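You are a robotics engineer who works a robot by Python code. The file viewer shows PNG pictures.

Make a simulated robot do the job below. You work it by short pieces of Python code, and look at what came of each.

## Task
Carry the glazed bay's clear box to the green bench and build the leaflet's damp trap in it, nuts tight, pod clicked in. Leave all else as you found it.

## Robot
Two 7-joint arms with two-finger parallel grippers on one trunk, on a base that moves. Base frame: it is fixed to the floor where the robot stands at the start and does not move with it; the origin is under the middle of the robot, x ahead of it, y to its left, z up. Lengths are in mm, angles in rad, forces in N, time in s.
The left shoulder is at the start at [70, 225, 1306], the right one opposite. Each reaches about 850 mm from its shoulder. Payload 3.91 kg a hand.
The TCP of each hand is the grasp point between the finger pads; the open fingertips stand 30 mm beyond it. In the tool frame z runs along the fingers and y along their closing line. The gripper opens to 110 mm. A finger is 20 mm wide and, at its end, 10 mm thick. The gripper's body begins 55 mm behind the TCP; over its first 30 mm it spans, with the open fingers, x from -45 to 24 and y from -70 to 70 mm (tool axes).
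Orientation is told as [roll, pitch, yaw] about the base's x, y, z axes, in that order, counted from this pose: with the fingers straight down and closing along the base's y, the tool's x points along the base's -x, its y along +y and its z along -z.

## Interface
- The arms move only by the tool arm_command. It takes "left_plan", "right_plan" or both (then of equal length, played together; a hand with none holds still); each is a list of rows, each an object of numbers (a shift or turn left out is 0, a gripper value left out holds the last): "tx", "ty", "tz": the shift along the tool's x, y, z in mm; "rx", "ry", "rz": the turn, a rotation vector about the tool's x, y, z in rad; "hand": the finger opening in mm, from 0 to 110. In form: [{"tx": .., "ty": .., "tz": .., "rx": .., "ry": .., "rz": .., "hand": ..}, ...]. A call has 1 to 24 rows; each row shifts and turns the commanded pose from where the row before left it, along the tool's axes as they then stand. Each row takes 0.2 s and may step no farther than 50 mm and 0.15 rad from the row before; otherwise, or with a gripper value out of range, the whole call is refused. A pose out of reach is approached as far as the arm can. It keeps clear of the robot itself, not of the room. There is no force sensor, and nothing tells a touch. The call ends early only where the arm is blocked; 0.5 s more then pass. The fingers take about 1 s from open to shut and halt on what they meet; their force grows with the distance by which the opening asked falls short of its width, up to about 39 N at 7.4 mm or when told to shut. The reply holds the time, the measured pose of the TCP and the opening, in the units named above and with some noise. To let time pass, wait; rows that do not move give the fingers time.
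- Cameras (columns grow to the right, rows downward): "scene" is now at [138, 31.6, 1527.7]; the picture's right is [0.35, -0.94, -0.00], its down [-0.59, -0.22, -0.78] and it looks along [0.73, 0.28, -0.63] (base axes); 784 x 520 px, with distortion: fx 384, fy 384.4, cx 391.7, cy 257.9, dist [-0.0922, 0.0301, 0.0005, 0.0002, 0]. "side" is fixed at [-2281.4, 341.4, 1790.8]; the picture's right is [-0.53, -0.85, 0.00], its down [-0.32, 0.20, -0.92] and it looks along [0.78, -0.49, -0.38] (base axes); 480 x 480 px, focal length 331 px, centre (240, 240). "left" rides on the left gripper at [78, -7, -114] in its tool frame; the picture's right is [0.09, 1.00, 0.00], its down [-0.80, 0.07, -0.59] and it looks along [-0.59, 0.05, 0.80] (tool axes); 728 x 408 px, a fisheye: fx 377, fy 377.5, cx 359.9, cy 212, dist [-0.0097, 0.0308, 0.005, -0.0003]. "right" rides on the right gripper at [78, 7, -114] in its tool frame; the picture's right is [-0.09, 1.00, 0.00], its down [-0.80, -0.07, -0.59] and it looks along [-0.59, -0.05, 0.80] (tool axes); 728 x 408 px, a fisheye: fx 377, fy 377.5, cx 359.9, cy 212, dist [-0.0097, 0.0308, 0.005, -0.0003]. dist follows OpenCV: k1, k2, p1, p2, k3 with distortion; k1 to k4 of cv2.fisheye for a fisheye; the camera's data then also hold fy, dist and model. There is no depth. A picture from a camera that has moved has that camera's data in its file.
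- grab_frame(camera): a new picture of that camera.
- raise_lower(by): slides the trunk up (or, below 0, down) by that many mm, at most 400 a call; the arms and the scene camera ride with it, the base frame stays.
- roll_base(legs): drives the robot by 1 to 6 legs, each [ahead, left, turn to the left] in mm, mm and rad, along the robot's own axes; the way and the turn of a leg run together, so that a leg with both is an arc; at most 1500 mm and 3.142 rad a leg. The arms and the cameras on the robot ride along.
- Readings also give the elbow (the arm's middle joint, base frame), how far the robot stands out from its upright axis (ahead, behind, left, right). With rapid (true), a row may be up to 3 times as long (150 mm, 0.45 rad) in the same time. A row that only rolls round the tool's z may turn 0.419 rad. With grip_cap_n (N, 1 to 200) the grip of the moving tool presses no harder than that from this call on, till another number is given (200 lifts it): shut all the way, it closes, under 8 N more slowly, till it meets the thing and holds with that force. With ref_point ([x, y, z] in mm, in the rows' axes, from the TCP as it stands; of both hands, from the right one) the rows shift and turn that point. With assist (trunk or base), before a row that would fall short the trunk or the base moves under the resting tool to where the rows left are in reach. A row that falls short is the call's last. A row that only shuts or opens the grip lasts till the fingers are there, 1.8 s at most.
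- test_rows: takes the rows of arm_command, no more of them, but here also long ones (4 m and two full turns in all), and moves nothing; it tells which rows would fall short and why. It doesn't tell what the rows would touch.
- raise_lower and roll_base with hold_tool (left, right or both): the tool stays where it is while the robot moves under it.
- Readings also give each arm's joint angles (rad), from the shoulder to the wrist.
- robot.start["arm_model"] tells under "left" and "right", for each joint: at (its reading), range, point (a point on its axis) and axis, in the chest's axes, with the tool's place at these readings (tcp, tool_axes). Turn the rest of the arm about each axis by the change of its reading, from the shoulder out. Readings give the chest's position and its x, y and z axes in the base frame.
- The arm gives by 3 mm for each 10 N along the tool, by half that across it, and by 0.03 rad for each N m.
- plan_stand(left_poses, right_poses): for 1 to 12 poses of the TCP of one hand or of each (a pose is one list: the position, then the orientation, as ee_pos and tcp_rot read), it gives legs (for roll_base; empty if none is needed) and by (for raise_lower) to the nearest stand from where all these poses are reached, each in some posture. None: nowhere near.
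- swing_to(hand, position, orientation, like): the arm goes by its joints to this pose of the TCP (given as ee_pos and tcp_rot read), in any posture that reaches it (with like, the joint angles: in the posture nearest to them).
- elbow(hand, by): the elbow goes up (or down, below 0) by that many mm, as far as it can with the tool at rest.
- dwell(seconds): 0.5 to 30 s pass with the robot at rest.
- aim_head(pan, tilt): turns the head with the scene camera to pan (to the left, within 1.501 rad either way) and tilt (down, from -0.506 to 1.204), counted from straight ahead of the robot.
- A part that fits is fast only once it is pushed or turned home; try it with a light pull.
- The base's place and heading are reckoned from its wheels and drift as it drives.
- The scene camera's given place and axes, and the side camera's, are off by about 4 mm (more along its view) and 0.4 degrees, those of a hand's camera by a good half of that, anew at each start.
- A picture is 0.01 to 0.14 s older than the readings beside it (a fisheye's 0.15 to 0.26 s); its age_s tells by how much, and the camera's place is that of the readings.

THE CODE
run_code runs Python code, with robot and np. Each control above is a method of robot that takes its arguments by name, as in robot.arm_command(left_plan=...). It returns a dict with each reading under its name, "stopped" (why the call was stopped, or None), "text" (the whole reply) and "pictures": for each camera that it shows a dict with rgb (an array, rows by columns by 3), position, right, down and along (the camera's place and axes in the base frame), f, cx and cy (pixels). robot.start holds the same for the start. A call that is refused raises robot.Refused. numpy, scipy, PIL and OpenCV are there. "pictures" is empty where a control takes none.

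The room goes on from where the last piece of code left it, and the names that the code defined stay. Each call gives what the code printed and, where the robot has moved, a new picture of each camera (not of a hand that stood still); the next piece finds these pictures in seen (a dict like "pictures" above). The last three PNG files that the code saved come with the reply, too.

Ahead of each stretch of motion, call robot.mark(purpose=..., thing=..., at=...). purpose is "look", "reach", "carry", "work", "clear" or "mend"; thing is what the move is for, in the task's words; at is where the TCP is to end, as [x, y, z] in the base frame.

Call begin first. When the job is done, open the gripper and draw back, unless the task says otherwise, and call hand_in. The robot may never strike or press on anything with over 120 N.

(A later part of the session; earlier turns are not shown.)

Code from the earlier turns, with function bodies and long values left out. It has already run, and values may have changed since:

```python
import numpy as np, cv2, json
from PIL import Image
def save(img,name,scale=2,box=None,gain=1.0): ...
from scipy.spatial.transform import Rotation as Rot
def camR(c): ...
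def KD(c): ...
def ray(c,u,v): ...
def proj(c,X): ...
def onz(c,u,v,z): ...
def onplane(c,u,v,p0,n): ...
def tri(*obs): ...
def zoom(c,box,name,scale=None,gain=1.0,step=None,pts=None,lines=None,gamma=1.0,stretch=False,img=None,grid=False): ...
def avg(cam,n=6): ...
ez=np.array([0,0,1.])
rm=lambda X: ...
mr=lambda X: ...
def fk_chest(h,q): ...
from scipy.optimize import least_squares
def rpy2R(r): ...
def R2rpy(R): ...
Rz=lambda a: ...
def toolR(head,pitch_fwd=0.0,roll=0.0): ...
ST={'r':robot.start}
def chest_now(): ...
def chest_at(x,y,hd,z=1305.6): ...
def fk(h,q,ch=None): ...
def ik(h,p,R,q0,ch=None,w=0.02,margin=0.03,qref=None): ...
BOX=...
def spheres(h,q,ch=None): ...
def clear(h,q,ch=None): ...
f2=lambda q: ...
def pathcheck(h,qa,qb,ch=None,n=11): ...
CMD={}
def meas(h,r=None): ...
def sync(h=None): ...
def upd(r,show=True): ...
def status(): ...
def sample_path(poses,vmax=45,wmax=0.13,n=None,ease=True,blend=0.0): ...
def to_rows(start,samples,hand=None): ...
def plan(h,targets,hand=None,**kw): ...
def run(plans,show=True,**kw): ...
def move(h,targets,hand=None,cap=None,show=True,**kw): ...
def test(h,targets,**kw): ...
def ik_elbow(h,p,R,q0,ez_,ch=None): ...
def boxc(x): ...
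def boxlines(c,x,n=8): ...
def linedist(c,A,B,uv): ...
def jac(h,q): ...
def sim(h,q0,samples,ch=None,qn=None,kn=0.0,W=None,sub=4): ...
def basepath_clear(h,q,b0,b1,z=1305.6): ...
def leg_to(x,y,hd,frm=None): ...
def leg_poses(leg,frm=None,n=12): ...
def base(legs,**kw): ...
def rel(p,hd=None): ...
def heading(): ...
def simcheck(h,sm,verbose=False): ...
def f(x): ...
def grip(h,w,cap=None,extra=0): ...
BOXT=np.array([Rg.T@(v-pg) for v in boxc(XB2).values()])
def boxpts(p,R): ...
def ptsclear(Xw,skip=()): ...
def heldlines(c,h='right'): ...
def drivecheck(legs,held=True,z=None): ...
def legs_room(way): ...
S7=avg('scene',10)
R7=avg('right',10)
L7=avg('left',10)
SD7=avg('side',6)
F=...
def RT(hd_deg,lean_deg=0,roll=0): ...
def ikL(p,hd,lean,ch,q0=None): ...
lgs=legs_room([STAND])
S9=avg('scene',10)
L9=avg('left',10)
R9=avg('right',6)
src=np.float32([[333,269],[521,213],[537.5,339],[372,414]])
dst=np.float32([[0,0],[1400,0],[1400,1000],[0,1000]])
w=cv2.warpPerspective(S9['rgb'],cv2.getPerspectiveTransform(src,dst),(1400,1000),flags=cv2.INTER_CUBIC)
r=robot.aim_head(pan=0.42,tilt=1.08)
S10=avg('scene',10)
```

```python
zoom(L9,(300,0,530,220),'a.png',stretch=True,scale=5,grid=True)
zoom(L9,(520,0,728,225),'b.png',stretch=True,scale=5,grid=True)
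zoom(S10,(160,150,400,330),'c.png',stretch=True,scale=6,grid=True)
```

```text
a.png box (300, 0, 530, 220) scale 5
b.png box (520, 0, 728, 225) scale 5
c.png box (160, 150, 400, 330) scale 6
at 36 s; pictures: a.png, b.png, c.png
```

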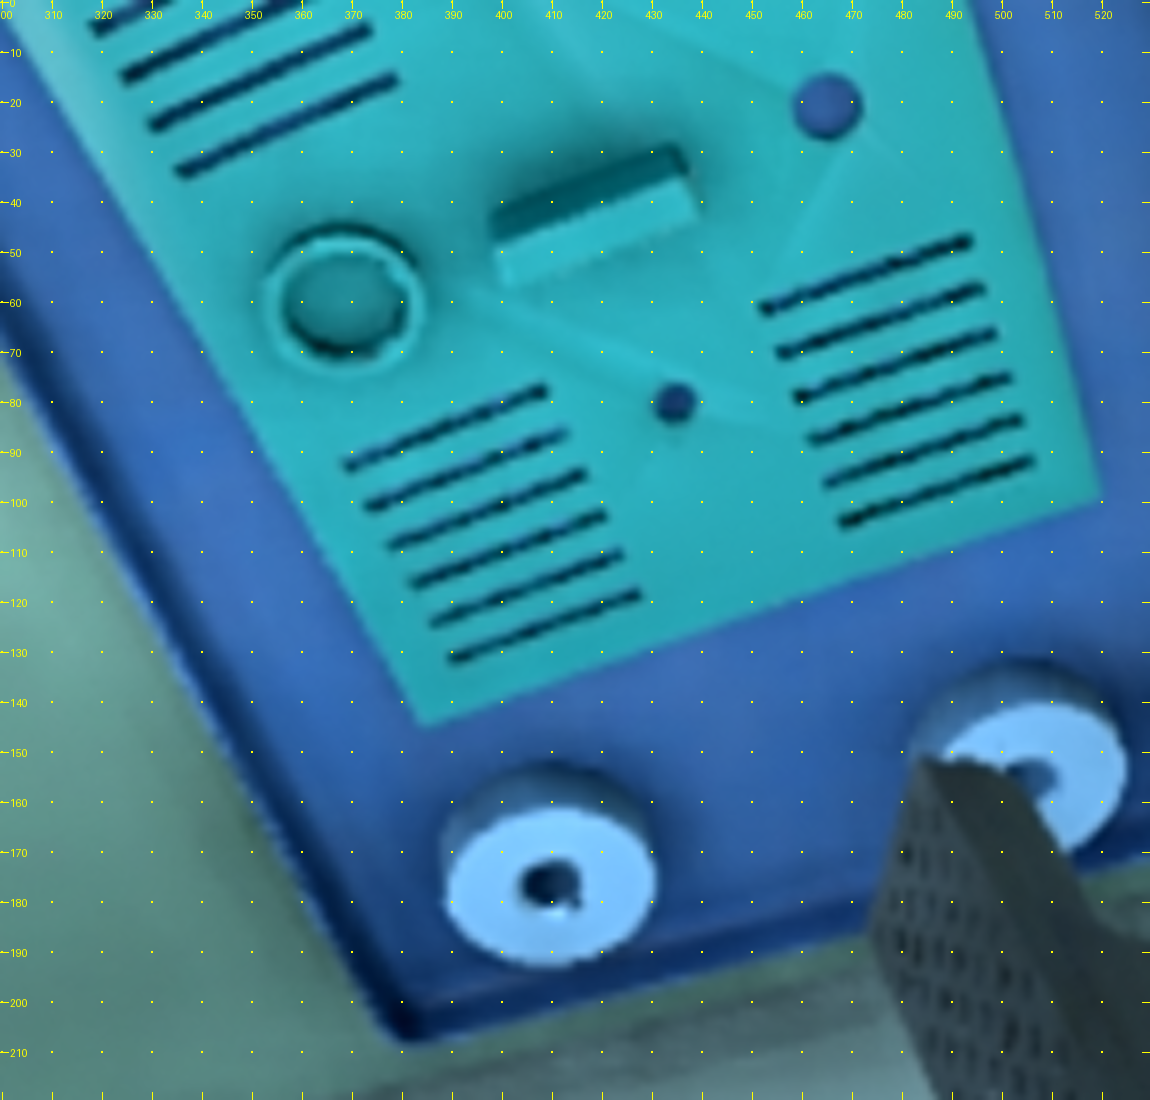

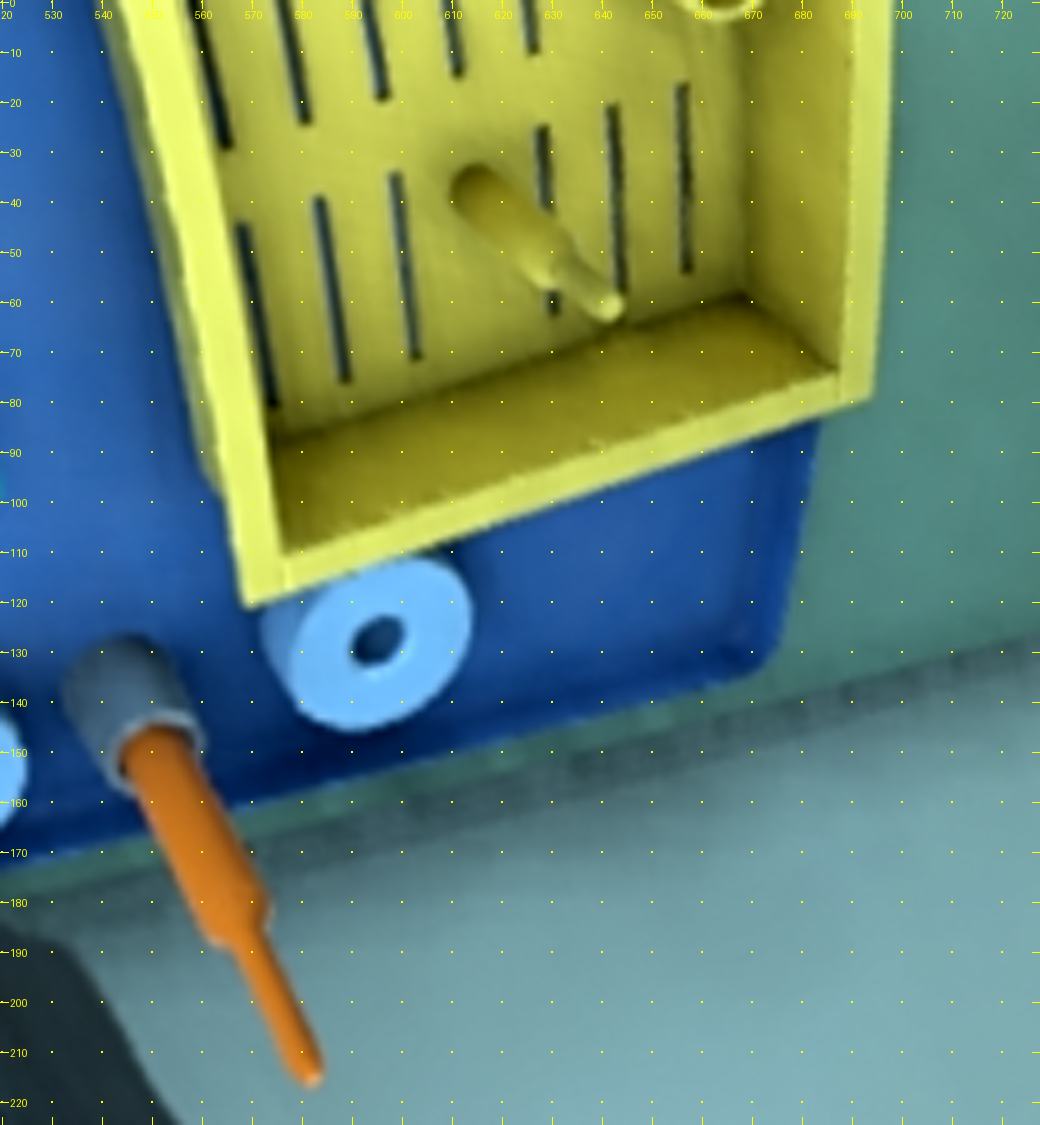

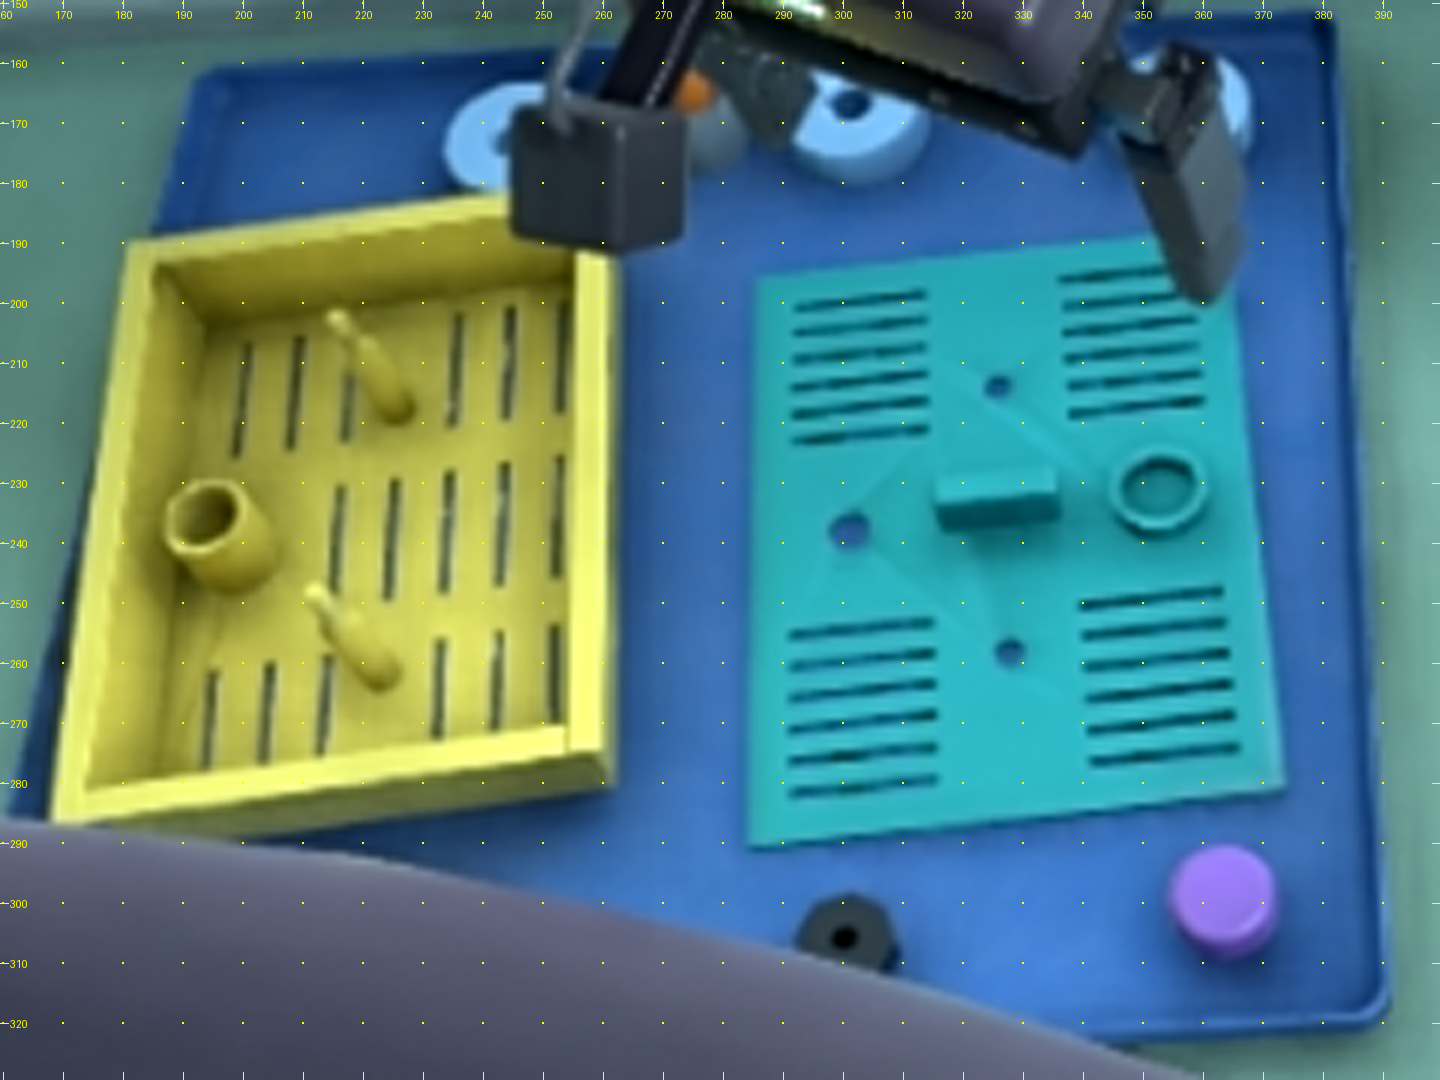

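```python
from scipy.sparse import lil_matrix
V={};OBS={}
def addview(n,c,typ,stand='B'): V[n]=(c,typ,stand)
for n,c,t,s_ in(('S7',S7,'scene','A'),('L7',L7,'left','A'),('R7',R7,'right','A'),('S10',S10,'scene','B'),('L9',L9,'left','B'),('S9',S9,'scene','B'),('R9',R9,'right','B')): addview(n,c,t,s_)
nm={id(S7):'S7',id(L7):'L7',id(R7):'R7'}
for k,o in F.items():
    if not k.startswith('leaf'): OBS[k]=[(nm[id(c)],u,v) for c,u,v in o]
def ob(view,**kw):
    for k,(u,v) in kw.items():
        OBS[k]=[o for o in OBS.get(k,[]) if o[0]!=view]+[(view,u,v)]
ob('L9',lidBR=(383.8,145),lidBL=(520.3,99.3),lidH2=(434.5,80.1),lidHf=(465,20.9),ring1=(409.7,176.7),ring3=(595.2,127.6),floattop=(582.2,215),basBR=(568.3,121.2),basBL=(694.3,79),postB=(641.7,61),standc=(289,175.5),leafBL=(201,69),sock=(368.3,61))
ob('S10',lidBL=(285.4,195.5),lidFL=(284.1,290.6),lidFR=(373.8,280.6),lidH2=(325.8,213.8),lidH1=(327.8,258.3),lidHf=(301.1,238),pod=(363.4,298.3),nut1=(300.3,305.8),ring2=(301.6,166.8),basBL=(180.8,189.7),basFL=(168,286.3),basFR=(260.2,274.6),postB=(215.5,202.5),standc=(425.8,185.7),leafBL=(441.5,258.3),sock=(352.4,230.4))
ob('S7',ring3=(255.3,245),leafBL=(397.5,324),sock=(328,295))
ob('L7',sock=(322,240.5))
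MOUNT={k:np.zeros(6) for k in('scene','left','right')};PTS={};VADJ={};STA=np.zeros(3)
TOOLOBS=[]  # (view, hand pose (p,R), point in tool frame, u, v, sigma)
def adj(c,m,va=None,st=None):
    R=camR(c);p=np.array(c['position'],float)+R@m[:3];R=R@Rot.from_rotvec(m[3:]).as_matrix()
    if va is not None: p=p+va[:3];R=Rot.from_rotvec(va[3:]).as_matrix()@R
    if st is not None:
        o=np.array([-762.5,-939.3,0]);p=Rz(st[2])@(p-o)+o+[st[0],st[1],0];R=Rz(st[2])@R
    d=dict(c);d.update(position=p,right=R[:,0],down=R[:,1],along=R[:,2]);return d
def cal(c,typ): return adj(c,MOUNT[typ])
def cv(n):
    c,t,s_=V[n];return adj(c,MOUNT[t],VADJ.get(n),STA if s_=='A' else None)
def BA(sig=0.4,verbose=True,vp=0.25,vr=0.0008):
    global STA
    vs=list(V);ks=[k for k in OBS if len(OBS[k])>=2];ts=list(MOUNT)
    for k in ks:
        if k not in PTS: PTS[k]=tri(*[(cv(n),u,v) for n,u,v in OBS[k]])[0]
    x0=np.r_[np.concatenate([MOUNT[t] for t in ts]),STA,np.concatenate([VADJ.get(n,np.zeros(6)) for n in vs]),np.concatenate([PTS[k] for k in ks])]
    per={n:[(i,u,v) for i,k in enumerate(ks) for (m,u,v) in OBS[k] if m==n] for n in vs}
    def un(x):
        M={t:x[6*i:6*i+6] for i,t in enumerate(ts)};return M,x[18:21],x[21:21+6*len(vs)].reshape(-1,6),x[21+6*len(vs):].reshape(-1,3)
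    def f(x,raw=False):
        M,st,va,X=un(x);r=[];det={}
        for j,n in enumerate(vs):
            if not per[n]: continue
            c,t,s_=V[n];cc=adj(c,M[t],va[j],st if s_=='A' else None);a=np.array(per[n])
            e=proj(cc,X[a[:,0].astype(int)])-a[:,1:];r.append(e.ravel()/sig);det[n]=[(ks[int(i)],ee) for i,ee in zip(a[:,0],e)]
        for n,(p,R),pt,u,v,sg in TOOLOBS:
            c,t,s_=V[n];e=proj(adj(c,M[t]),p+R@np.array(pt))[0]-(u,v);r.append(e/sg);det.setdefault('tool',[]).append((n,e))
        for t in ts:
            a,b=(3.5,0.007) if t=='scene' else (2.0,0.004);r.append(M[t]/np.r_[[a]*3,[b]*3])
        r.append(st/[6,6,0.01]);r.append((va/np.r_[[vp]*3,[vr]*3]).ravel())
        return det if raw else np.concatenate(r)
    sc=np.r_[np.tile(np.r_[[1]*3,[.003]*3],3),1,1,.003,np.tile(np.r_[[1]*3,[.003]*3],len(vs)),np.ones(3*len(ks))]
    s=least_squares(f,x0,x_scale=sc,loss='soft_l1',f_scale=2.0,max_nfev=15)
    M,st,va,X=un(s.x);MOUNT.update(M);STA=st;VADJ.update(dict(zip(vs,va)));PTS.update(dict(zip(ks,X)))
    cov=np.linalg.inv(s.jac.T@s.jac);sd=np.sqrt(np.diag(cov));det=f(s.x,True)
    for i,t in enumerate(ts): print(t,f2(M[t][:3]),f2(np.degrees(M[t][3:])),'sd',f2(sd[6*i:6*i+3]),f2(np.degrees(sd[6*i+3:6*i+6])))
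    print('standA',np.round(st,4).tolist())
    for n,d in det.items():
        print(n,'rms',round(float(np.sqrt(np.mean([e@e for k,e in d]))),2),[(k,f2(e)) for k,e in d if np.linalg.norm(e)>1.0],'va',f2(VADJ[n][:3]) if n in VADJ else '')
    if verbose:
        for i,k in enumerate(ks): print(k,rm(PTS[k]),sd[21+6*len(vs)+3*i:][:3])
pl_=meas('left')
for pt,uv in(((10,-55.1,30),(232,131)),((-10,-55.1,30),(235.5,168)),((10,55.1,30),(483,151.5)),((-10,55.1,30),(473,186))):
    print(proj(L9,pl_[0]+pl_[1]@np.array(pt)),uv)
BA()
```

```text
[[234.8 130.9]] (232, 131)
[[238.2 170.8]] (235.5, 168)
[[486.  150.8]] (483, 151.5)
[[475.3 188.4]] (473, 186)
scene [-0.61, -0.69, 0.92] [-0.34, -0.09, -0.17] sd [2.42, 2.54, 2.17] [0.17, 0.18, 0.14]
left [-1.06, -0.12, 0.64] [-0.13, -0.02, 0.12] sd [1.88, 1.64, 1.65] [0.15, 0.17, 0.15]
right [2.3, -0.72, 0.29] [-0.06, 0.1, 0.08] sd [2.03, 1.77, 1.6] [0.16, 0.16, 0.16]
standA [0.0064, 2.1015, 0.0026]
S7 rms 0.26 [] va [-0.04, -0.04, 0.03]
L7 rms 0.21 [] va [0.01, 0.05, -0.02]
R7 rms 0.26 [] va [0.03, -0.01, -0.01]
S10 rms 0.29 [] va [0.05, 0.03, -0.01]
L9 rms 0.21 [] va [-0.05, -0.04, 0.02]
lidFR [    4.9 -1867.8   800. ] [1.9 2.5 3.6]
lidFL [  182.1 -1850.3   804.2] [1.9 2.9 3.8]
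lidBR [   23.6 -2098.    802.4] [2.1 3.3 3.4]
lidBL [  202.9 -2086.4   800.1] [2.  3.7 3.6]
lidH1 [   98.4 -1919.7   803.1] [1.8 2.6 3.2]
lidH2 [  107.5 -2030.4   801.9] [1.9 3.  3.3]
lidHf [  157.1 -1970.8   802.5] [1.8 2.8 3.2]
pod [   24.5 -1823.5   817.7] [1.9 2.3 3.5]
nut1 [  144.4 -1811.8   818.1] [1.9 2.6 3.6]
ringF [  353.9 -1805.3   817.4] [2.5 3.1 3.5]
ring1 [   41.3 -2149.1   816.6] [2.2 3.6 3.4]
ring2 [  168.6 -2156.    816.2] [2.1 4.5 3.8]
floattop [  229.6 -2156.4   936. ] [2.  4.4 3. ]
basFR [  219.9 -1868.2   844.1] [1.9 2.6 3. ]
basBR [  248.4 -2102.2   842.3] [2.  4.  3.5]
basBL [  428.5 -2083.    841.6] [2.7 4.7 3.8]
basFL [  399.  -1848.2   843.4] [2.6 3.2 3.4]
postB [  330.2 -2029.8   862.1] [2.2 3.8 3.4]
ring3 [  297.8 -2144.2   817.8] [ 2.2 10.1  9.2]
standc [ -118.7 -2106.4   795. ] [3.3 3.2 4.3]
leafBL [ -136.  -1914.9   796.7] [2.2 2.2 3.5]
sock [   47.3 -1980.5   808.9] [1.9 2.7 3.4]
at 36 s; pictures: none, as the robot has not moved
```

```python
zb=795
c=cv('S10')
for k,p in dict(e1=(420,349),e2=(550,341.5),e3=(680,332.3),leafBL=(441.5,258.3),leafBR=(629,237.5),tray=(391,316)).items(): print(k,rm(onz(c,*p,zb)))
c=cv('L7')
for k,p in dict(f=(400,92),f2=(5,103)).items(): print(k,rm(onz(c,*p,zb)))
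p,R=meas('right');print(rm(p));print(rm(BOXT@R.T+p))
zoom(S10,(380,160,700,370),'b.png',stretch=True,scale=4,grid=True,lines=heldlines(cv('S10')),step=10)
```

```text
e1 [  -79.1 -1727.9   795. ]
e2 [ -327.  -1731.1   795. ]
e3 [ -594.8 -1735.3   795. ]
leafBL [ -136.7 -1915.7   795. ]
leafBR [ -558.7 -1952.6   795. ]
tray [  -27.5 -1794.2   795. ]
f [  135.8 -1711.2   795. ]
f2 [ -465.4 -1720.    795. ]
[ -236.  -1739.5   984.3]
[[ -286.  -1739.6   996.2]
 [ -285.8 -1739.6   889.1]
 [ -287.6 -1907.1   996.3]
 [ -287.4 -1907.1   889.2]
 [  -62.2 -1741.7   996.6]
 [  -62.  -1741.8   889.5]
 [  -63.8 -1909.3   996.7]
 [  -63.6 -1909.3   889.6]]
b.png box (380, 160, 700, 370) scale 4
at 36 s; pictures: b.png
```

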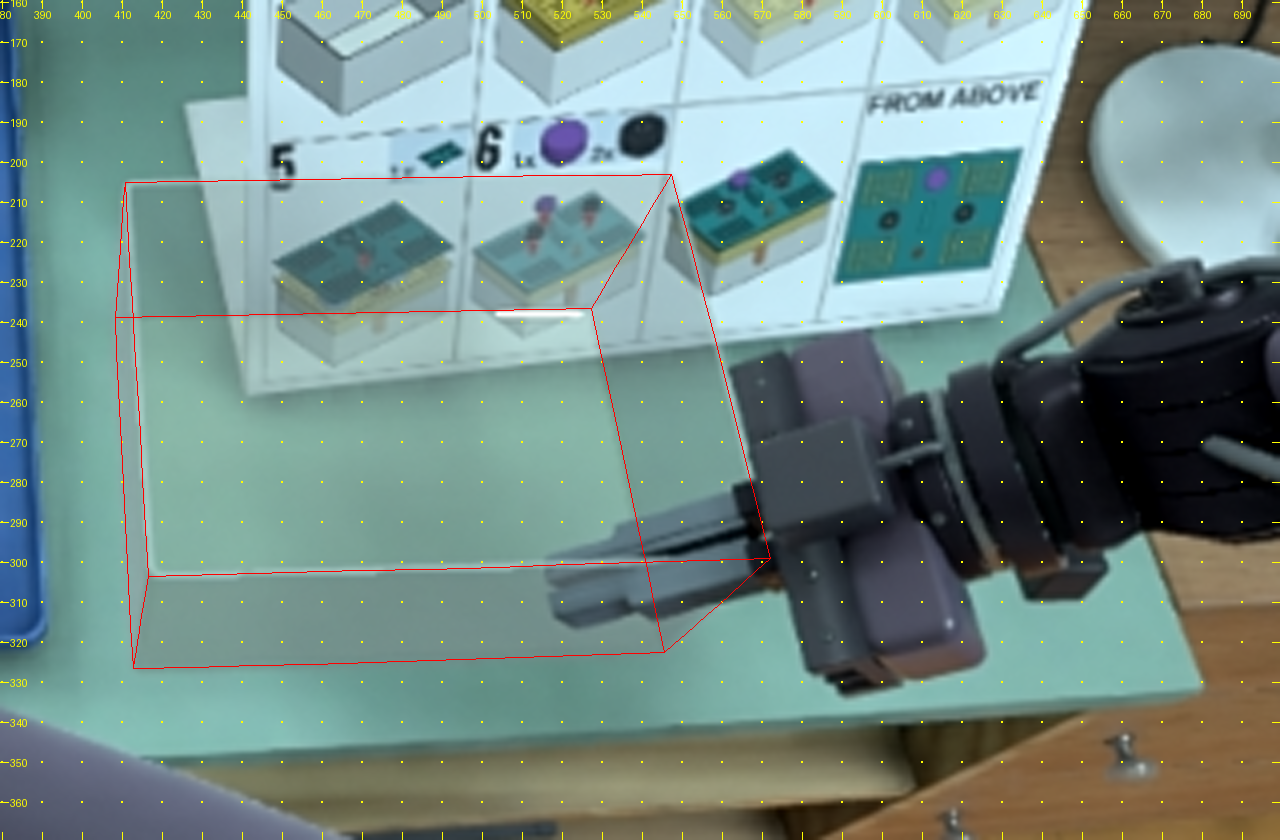

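```python
p,R=CMD['right'];Rp=RT(np.degrees(0.011),49)
tp=mr([-236,-1738.5,889])
sm=sample_path([(p,R),(tp+ez*12,Rp)],vmax=30)+sample_path([(tp+ez*12,Rp),(tp,Rp)],vmax=4,ease=False)
robot.mark(purpose='carry',thing='clear box',at=tp.tolist())
r=run({'right':(to_rows((p,R),sm),sm)})
print(rm(meas('right')[0]))
R11=avg('right',4);S11=avg('scene',6)
zoom(S11,(380,200,640,370),'b.png',stretch=True,scale=5,grid=True,lines=heldlines(cal(S11,'scene')),step=10)
a=np.concatenate([R9['rgb'][:280,:440],R11['rgb'][:280,:440]],0)
zoom(None,(0,0,440,560),'a.png',img=a,stretch=True,scale=2)
```

```text
right err [1.9 0.5 8.2] [-0.003, 0.001, 0.003]
["right joints allow a turn about the tool's z of: [2.793, -3.665]"]
t 37.7 stopped None base [-722.7, -1242.5, -2.56] chest [-722.6, -1241.9, 1310.0] head [0.421, 1.08]
  left [-904.1, -1684.2, 1084.3] [-0.002, -0.197, -2.561] w 110.2 q [2.33, 1.18, -2.29, 2.3, -1.29, 0.03, 2.62] elbow [-591.5, -1750.1, 1391.6]
  right [-1080.6, -1380.2, 897.2] [-0.005, -0.856, -0.512] w 2.7 q [1.46, 0.74, -2.19, 1.67, -0.48, 0.62, 0.53] elbow [-1203.1, -1057.9, 1274.7]
[ -234.6 -1737.1   897.2]
b.png box (380, 200, 640, 370) scale 5
a.png box (0, 0, 440, 560) scale 2
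at 38 s; pictures: scene, right, side, b.png, a.png
```

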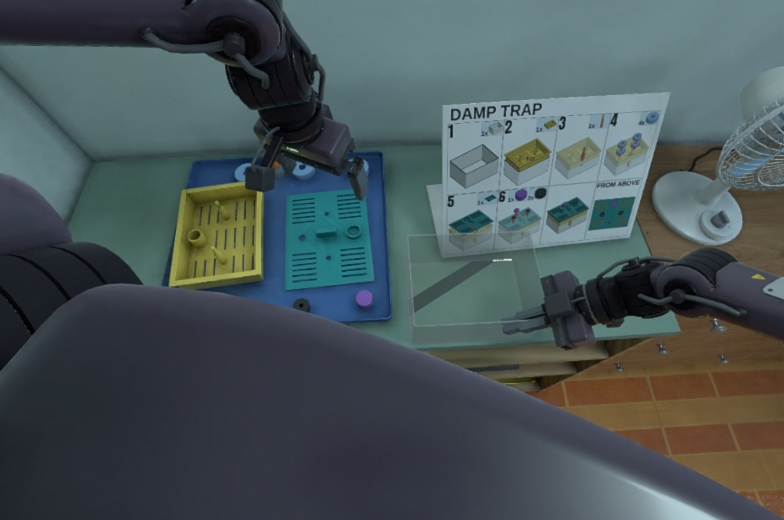

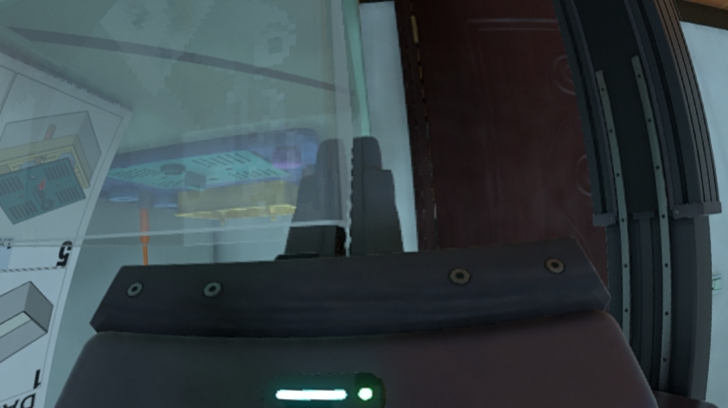

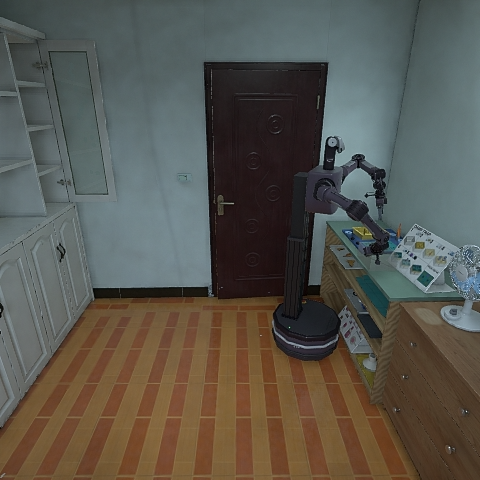

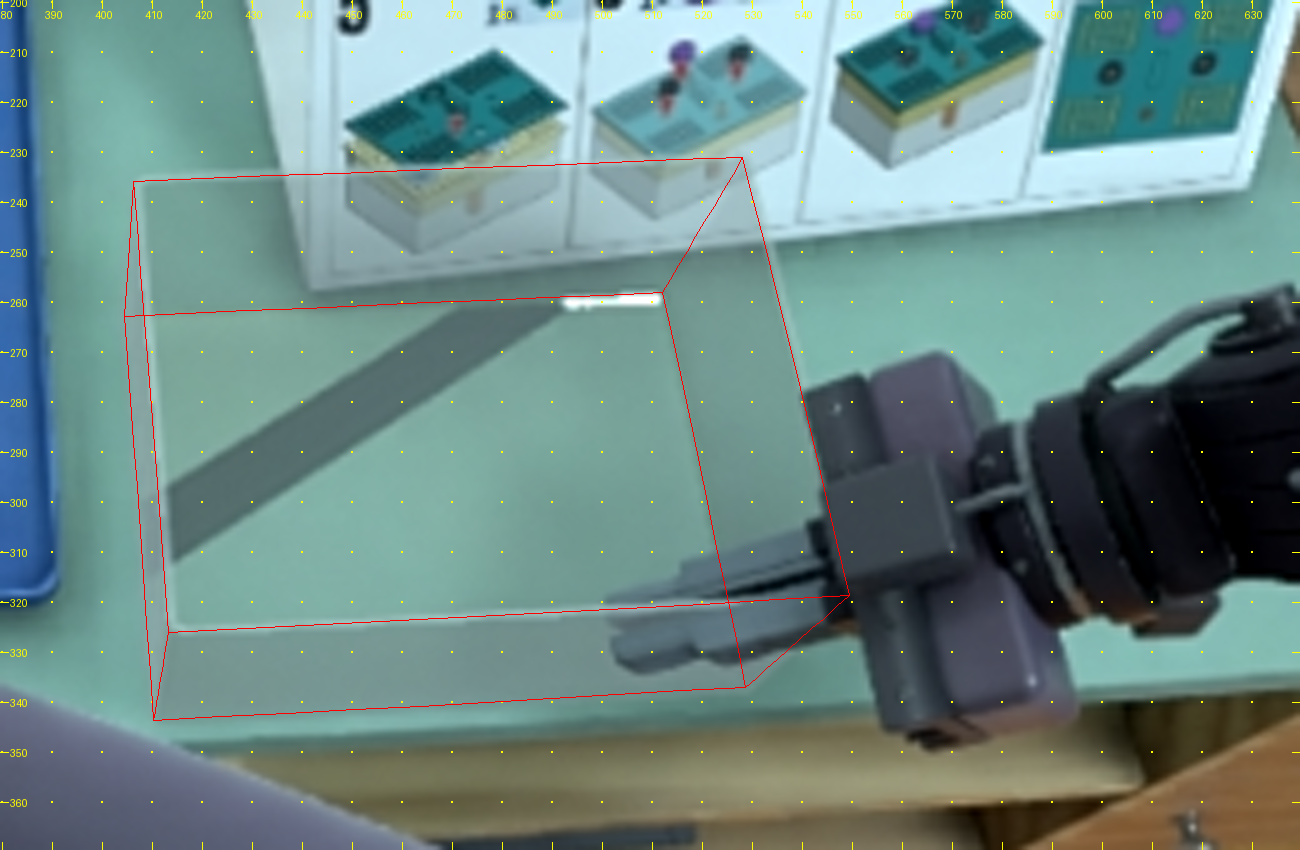

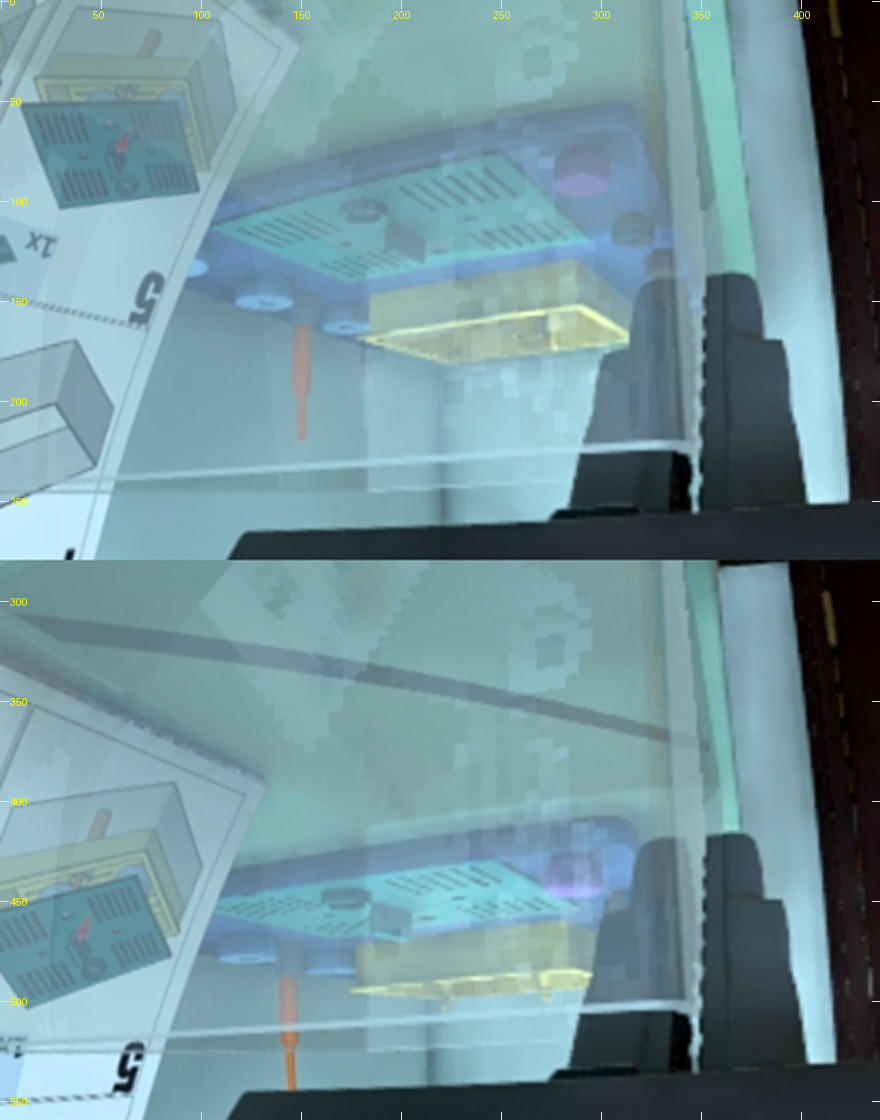

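```python
robot.mark(purpose='clear',thing='clear box',at=mr([-395,-1822,985]).tolist())
p,R=CMD['right']
r=move('right',(p+ez*8,R),n=1,show=False)
pbox,Rbox=meas('right');print(rm(pbox))
r=grip('right',26)
R12=avg('right',5);L12=avg('left',8);S12=avg('scene',8)
p,R=CMD['right']
obsR=(mr([-395,-1822,985]),RT(0,55))
pr=plan('right',[(p-R[:,2]*45+ez*25,R),obsR],vmax=35,blend=1)
n=len(pr[0]);pr=(to_rows(CMD['right'],pr[1],[26,26,26]+[110]*(n-3)),pr[1]);print([rm(a) for a,_ in pr[1]])
simcheck('right',pr[1])
r=run({'right':pr})
R13=avg('right',8);L13=avg('left',8);S13=avg('scene',8)
```

```text
[ -234.6 -1737.2   897.2]
right width 25.8 stopped None [-1081.2, -1381.7, 896.3] [-0.004, -0.857, -0.514]
[array([ -243.2, -1736.4,   912.5]), array([ -258.5, -1735.2,   938.8]), array([ -276.3, -1742.6,   955.9]), array([ -297.2, -1755.1,   966.9]), array([ -322.5, -1771. ,   975.7]), array([ -351.7, -1790.5,   981.9]), array([ -379.4, -1810.3,   984.6]), array([ -395., -1822.,   985.])]
right sim end [1.62, 0.61, -2.29, 1.09, -0.61, 1.28, 0.39] miss 0.0 clear (94, 'bench', 26) elbow [-1203.7 -1097.5  1310.2]
right err [ 0.4 -0.8 -1.8] [-0.0, 0.002, 0.001]
["right joints allow a turn about the tool's z of: [3.316, -3.84]"]
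t 42.3 stopped None base [-722.7, -1242.6, -2.558] chest [-725.4, -1243.6, 1311.2] head [0.421, 1.08]
  left [-904.4, -1683.1, 1083.3] [-0.005, -0.198, -2.561] w 110.2 q [2.34, 1.18, -2.29, 2.31, -1.29, 0.03, 2.62] elbow [-590.7, -1751.1, 1389.6]
  right [-1261.5, -1373.1, 983.2] [-0.002, -0.958, -0.527] w 110.2 q [1.62, 0.62, -2.26, 1.1, -0.67, 1.26, 0.34] elbow [-1205.0, -1092.8, 1310.1]
at 42 s; pictures: scene, right, side
```

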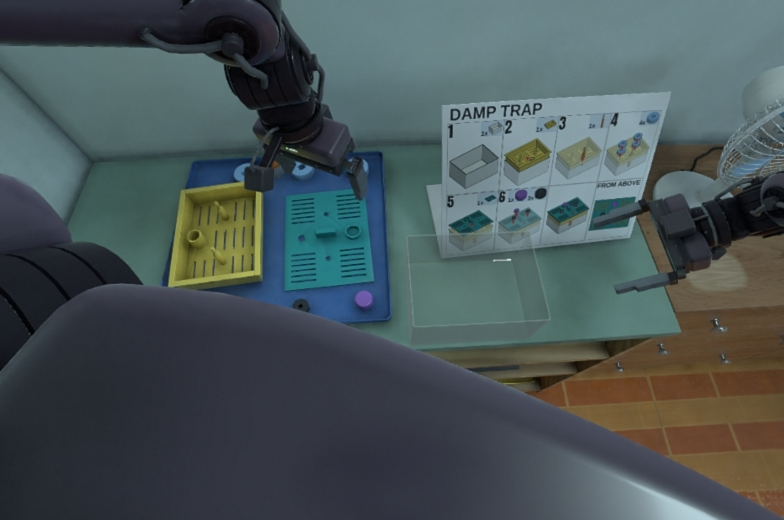

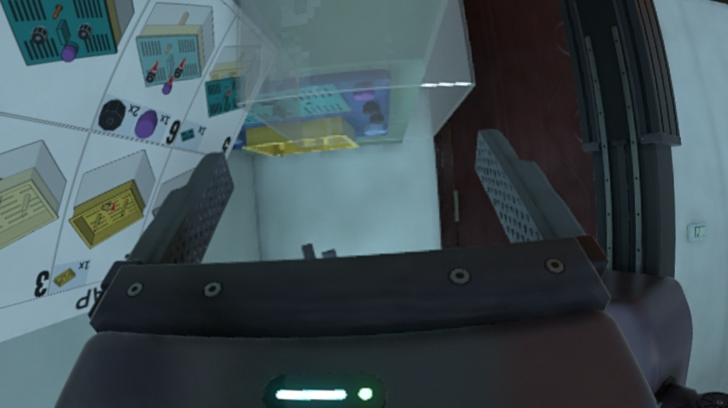

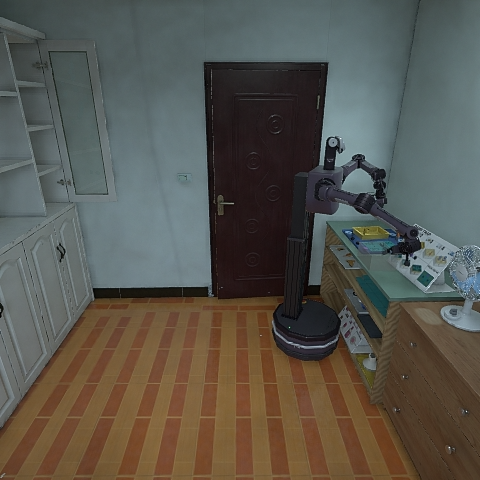

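```python
zoom(R13,(220,0,490,170),'a.png',stretch=True,scale=5,grid=True)
zoom(S13,(395,220,565,355),'b.png',stretch=True,scale=8,grid=True)
zoom(None,(480,100,728,408),'c.png',img=R13['rgb'][::-1,::-1],stretch=True,scale=4)
```

```text
a.png box (220, 0, 490, 170) scale 5
b.png box (395, 220, 565, 355) scale 8
c.png box (480, 100, 728, 408) scale 4
at 42 s; pictures: a.png, b.png, c.png
```

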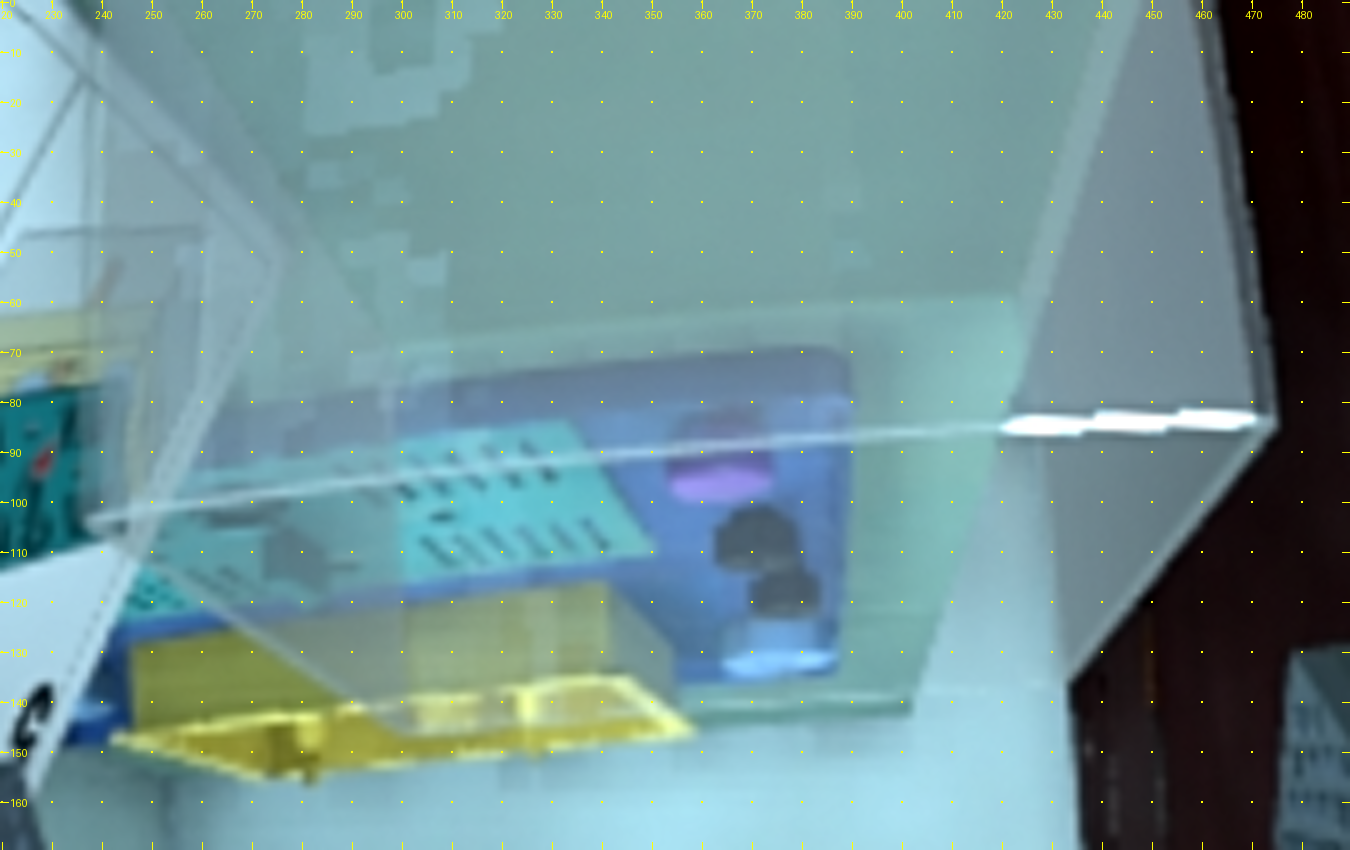

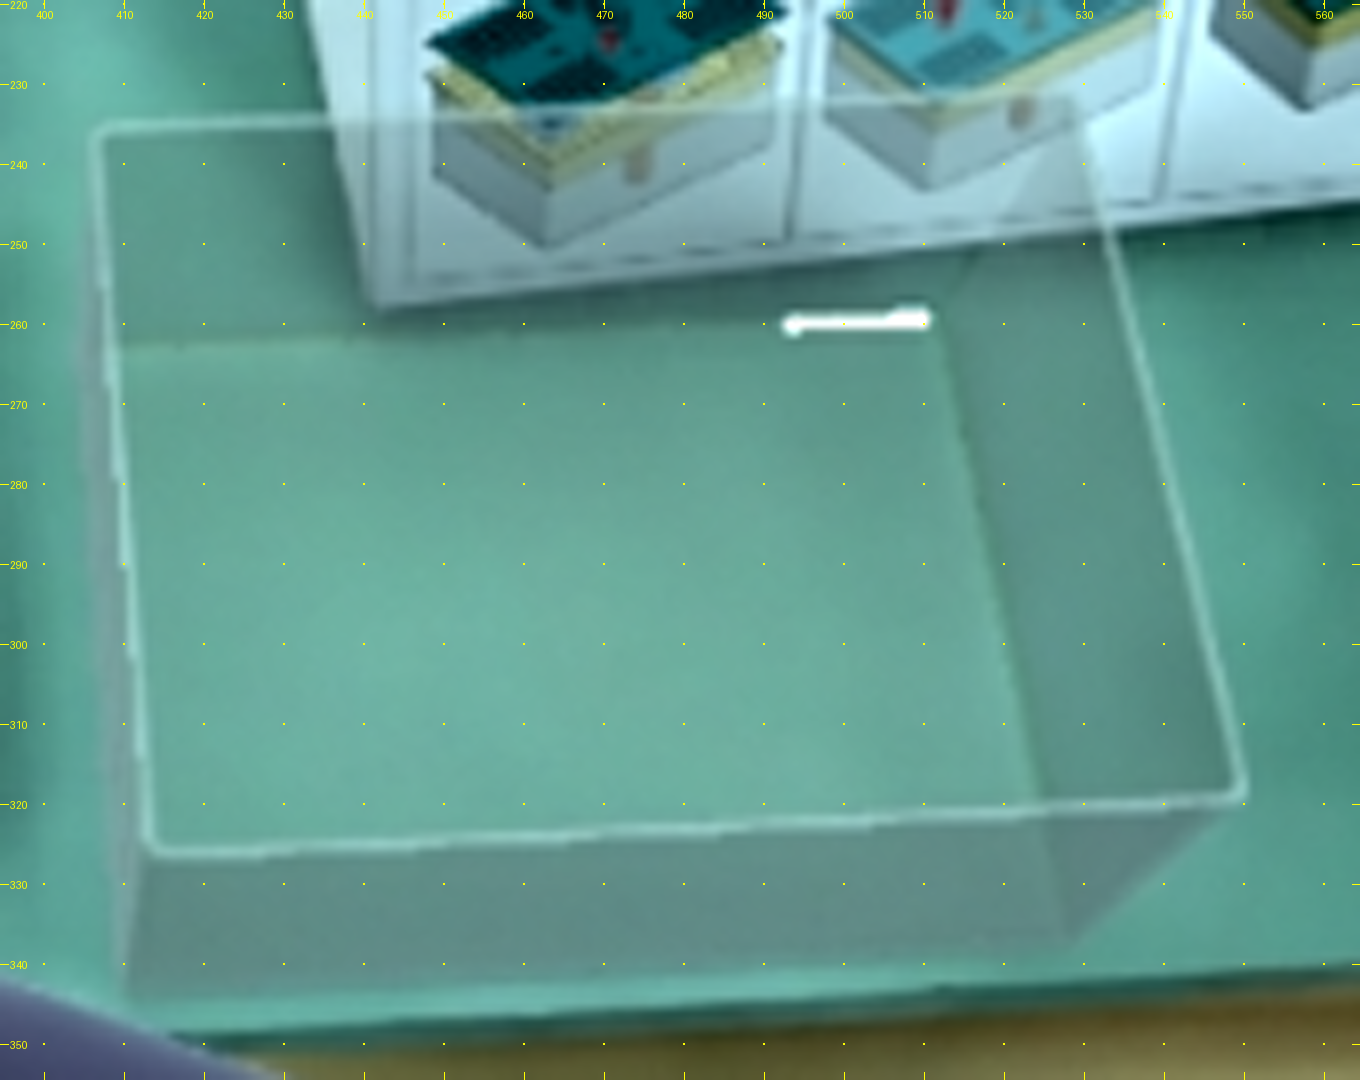

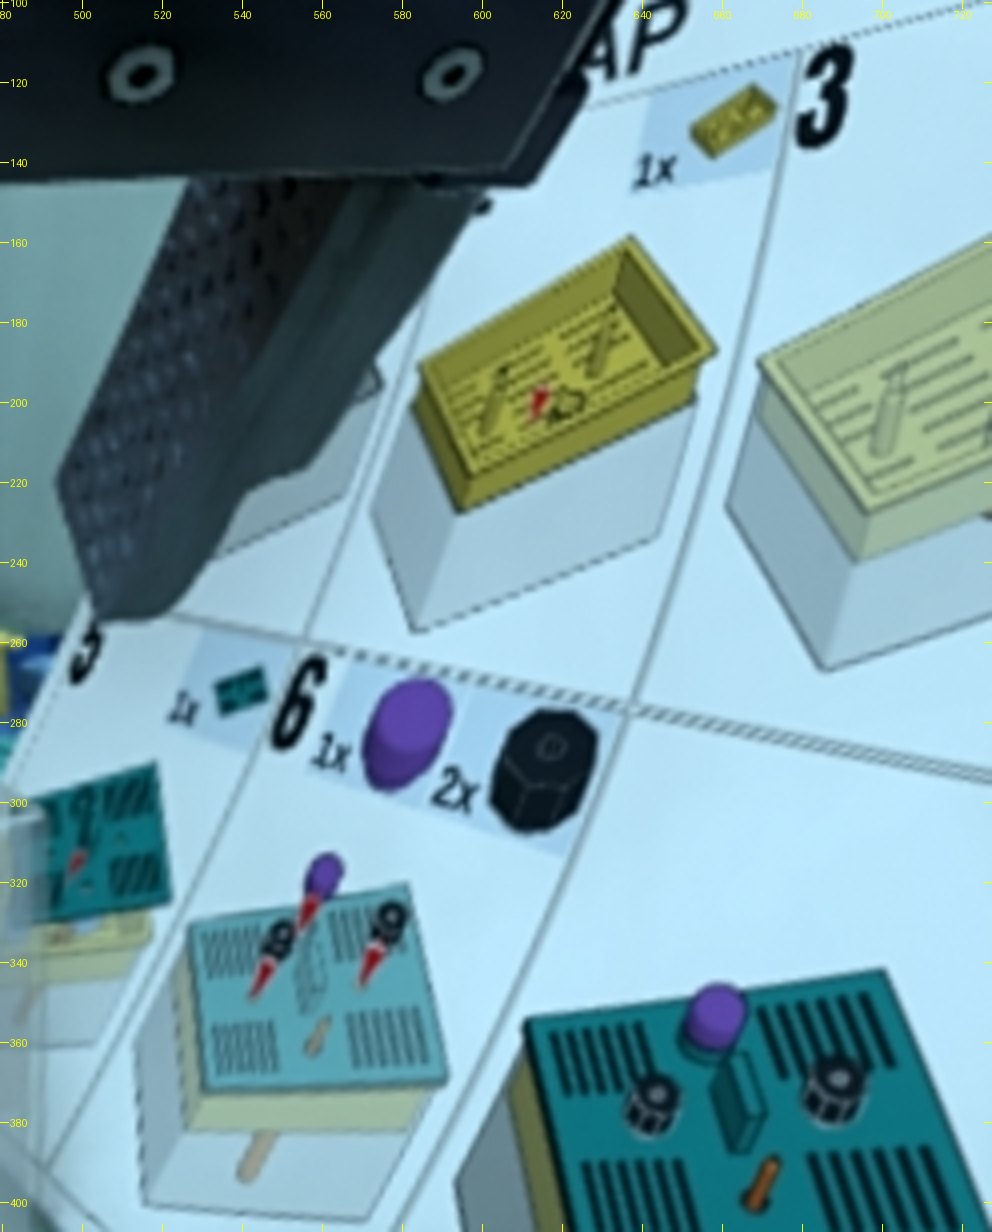

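```python
addview('R13',R13,'right');addview('S13',S13,'scene')
ob('R13',bxFR=(473,84),bxBR=(238,104),bxFL=(432.5,136.8),bxBL=(299.5,146),basFR=(344.5,135.3),basFL=(359,146.7),basBR=(241.5,147),lidFR=(332.5,84),lidFL=(351,110),pod=(364,96.3),leafBL=(275,51))
ob('S13',bxBL=(406.7,235.7),bxFL=(413.2,326),bxFR=(550,319),bxBR=(528.8,231),leafBL=(441,258.3))
BA()
BOX['bench']=([-600,-2300,0],[723,-1725,801])
cen=np.mean([PTS[k] for k in('basFR','basFL','basBR','basBL')],0);d=(PTS['basFR']+PTS['basFL']-PTS['basBR']-PTS['basBL']);d[2]=0;d/=np.linalg.norm(d)
postF=cen+d*56;hdB=np.degrees(np.arctan2(rm(d)[1],rm(d)[0]))+90-360;print(rm(cen),rm(postF),hdB)
tgt=np.r_[postF[:2],975]
pl=plan('left',[(tgt,RT(hdB))],hand=40)
simcheck('left',pl[1])
robot.mark(purpose='reach',thing='yellow basket',at=[*postF[:2],845])
r=run({'left':pl})
L14=avg('left',8);S14=avg('scene',6)
```

```text
scene [-2.2, 1.09, 2.53] [-0.23, -0.11, -0.13] sd [2.39, 2.28, 1.98] [0.16, 0.16, 0.12]
left [-1.1, 0.99, -1.7] [-0.09, -0.02, 0.04] sd [1.59, 1.59, 1.41] [0.14, 0.14, 0.13]
right [5.16, -1.6, -0.21] [-0.2, 0.15, 0.19] sd [1.5, 1.7, 1.21] [0.13, 0.14, 0.12]
standA [-1.0209, -0.4152, 0.0032]
S7 rms 0.28 [] va [0.01, -0.03, -0.02]
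L7 rms 0.34 [] va [-0.03, 0.05, 0.02]
R7 rms 0.25 [] va [0.02, -0.02, 0.02]
S10 rms 0.36 [] va [0.0, -0.01, 0.02]
L9 rms 0.2 [] va [0.0, -0.04, 0.01]
R13 rms 0.58 [('leafBL', [1.41, -0.7])] va [-0.0, 0.03, -0.04]
S13 rms 0.61 [] va [-0.0, 0.03, -0.01]
lidFR [    6.3 -1864.2   807.8] [1.4 1.2 2.1]
lidFL [  182.3 -1849.6   807.5] [1.7 1.6 2.3]
lidBR [   24.9 -2094.2   807.7] [1.5 2.2 2.7]
lidBL [  202.6 -2082.4   805.7] [1.7 2.5 2.8]
lidH1 [   98.9 -1917.6   808.2] [1.5 1.9 2.4]
lidH2 [  108.  -2027.2   807.2] [1.5 2.  2.6]
lidHf [  157.1 -1968.2   807.6] [1.6 1.9 2.4]
pod [   25.6 -1819.9   825.9] [1.5 1.2 2. ]
nut1 [  144.3 -1810.1   823.7] [1.7 2.  2.9]
ringF [  352.5 -1804.3   821.8] [2.3 2.4 2.5]
ring1 [   42.5 -2144.7   821.9] [1.6 2.4 2.7]
ring2 [  168.7 -2151.6   821.6] [1.7 3.3 3.1]
floattop [  229.1 -2152.    940.1] [1.7 3.2 2.5]
basFR [  219.6 -1867.    848.4] [1.8 1.7 2.2]
basBR [  247.9 -2098.4   846.8] [1.8 2.5 2.5]
basBL [  425.7 -2078.6   847.2] [2.4 3.3 3. ]
basFL [  397.2 -1846.7   847.9] [2.4 2.2 2.5]
postB [  328.7 -2026.4   867. ] [2.1 2.6 2.7]
ring3 [  291.5 -2130.8   832.5] [1.9 8.2 7.7]
standc [ -116.2 -2102.7   800.4] [2.5 2.1 3.6]
leafBL [ -132.6 -1912.6   804.2] [1.2 1.2 2. ]
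sock [   48.3 -1977.6   814.4] [1.5 1.7 2.5]
bxFR [ -282.9 -1738.8   909.2] [1.5 1.1 1.6]
bxBR [ -281.  -1904.6   908.7] [1.2 1.3 1.7]
bxFL [  -59.8 -1735.9   909.4] [1.6 1.2 1.8]
bxBL [  -58.4 -1905.2   907.6] [1.4 1.4 1.8]
[  322.6 -1972.7   847.6] [  315.8 -1917.1   847.6] -173.0090913296758
left sim end [1.9, 1.84, -2.08, 1.93, -1.43, -0.14, 0.69] miss 0.0 clear (139, 'bench', 26) elbow [ -447.6 -1681.2  1282.2]
left err [-1.1  2.2 -2.9] [-0.003, 0.003, 0.002]
["left joints allow a turn about the tool's z of: [3.665, -2.269]"]
t 45.4 stopped None base [-722.7, -1242.6, -2.558] chest [-724.5, -1244.2, 1313.1] head [0.421, 1.08]
  left [-697.8, -1811.5, 972.1] [0.004, -0.001, 2.736] w 40.4 q [1.61, 1.82, -1.86, 1.96, -1.34, -0.11, 0.72] elbow [-447.2, -1684.2, 1303.6]
  right [-1260.5, -1375.1, 984.6] [-0.001, -0.958, -0.527] w 110.2 q [1.62, 0.62, -2.28, 1.11, -0.64, 1.26, 0.37] elbow [-1206.8, -1096.3, 1314.0]
at 45 s; pictures: scene, left, side
```

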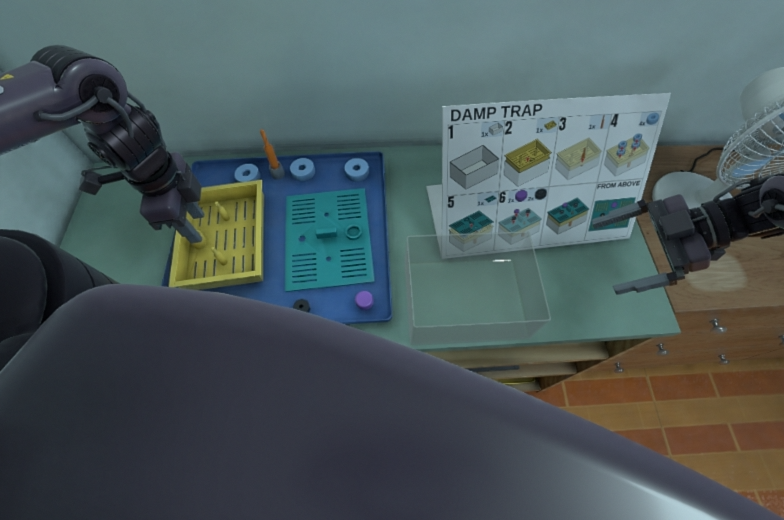

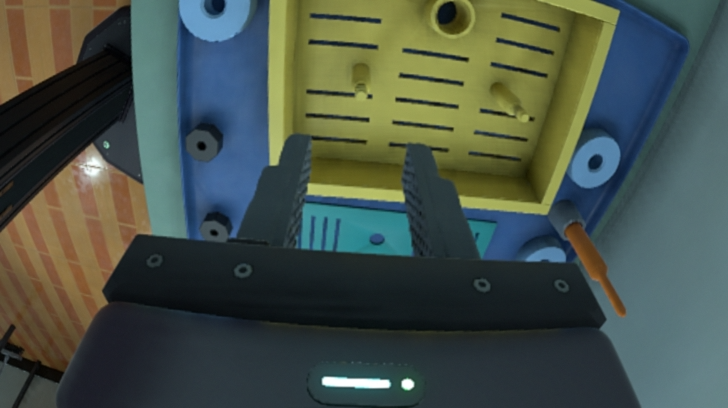

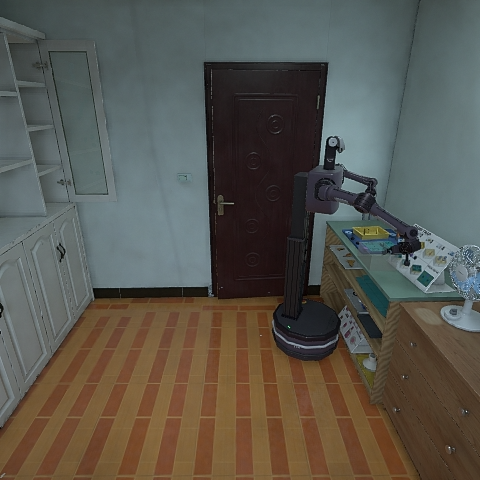

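```python
zoom(L14,(170,0,410,260),'a.png',stretch=True,scale=5,grid=True)
zoom(L14,(400,0,640,260),'b.png',stretch=True,scale=5,grid=True)
zoom(S14,(160,115,400,330),'c.png',stretch=True,scale=6,grid=True)
```

```text
a.png box (170, 0, 410, 260) scale 5
b.png box (400, 0, 640, 260) scale 5
c.png box (160, 115, 400, 330) scale 6
at 45 s; pictures: a.png, b.png, c.png
```

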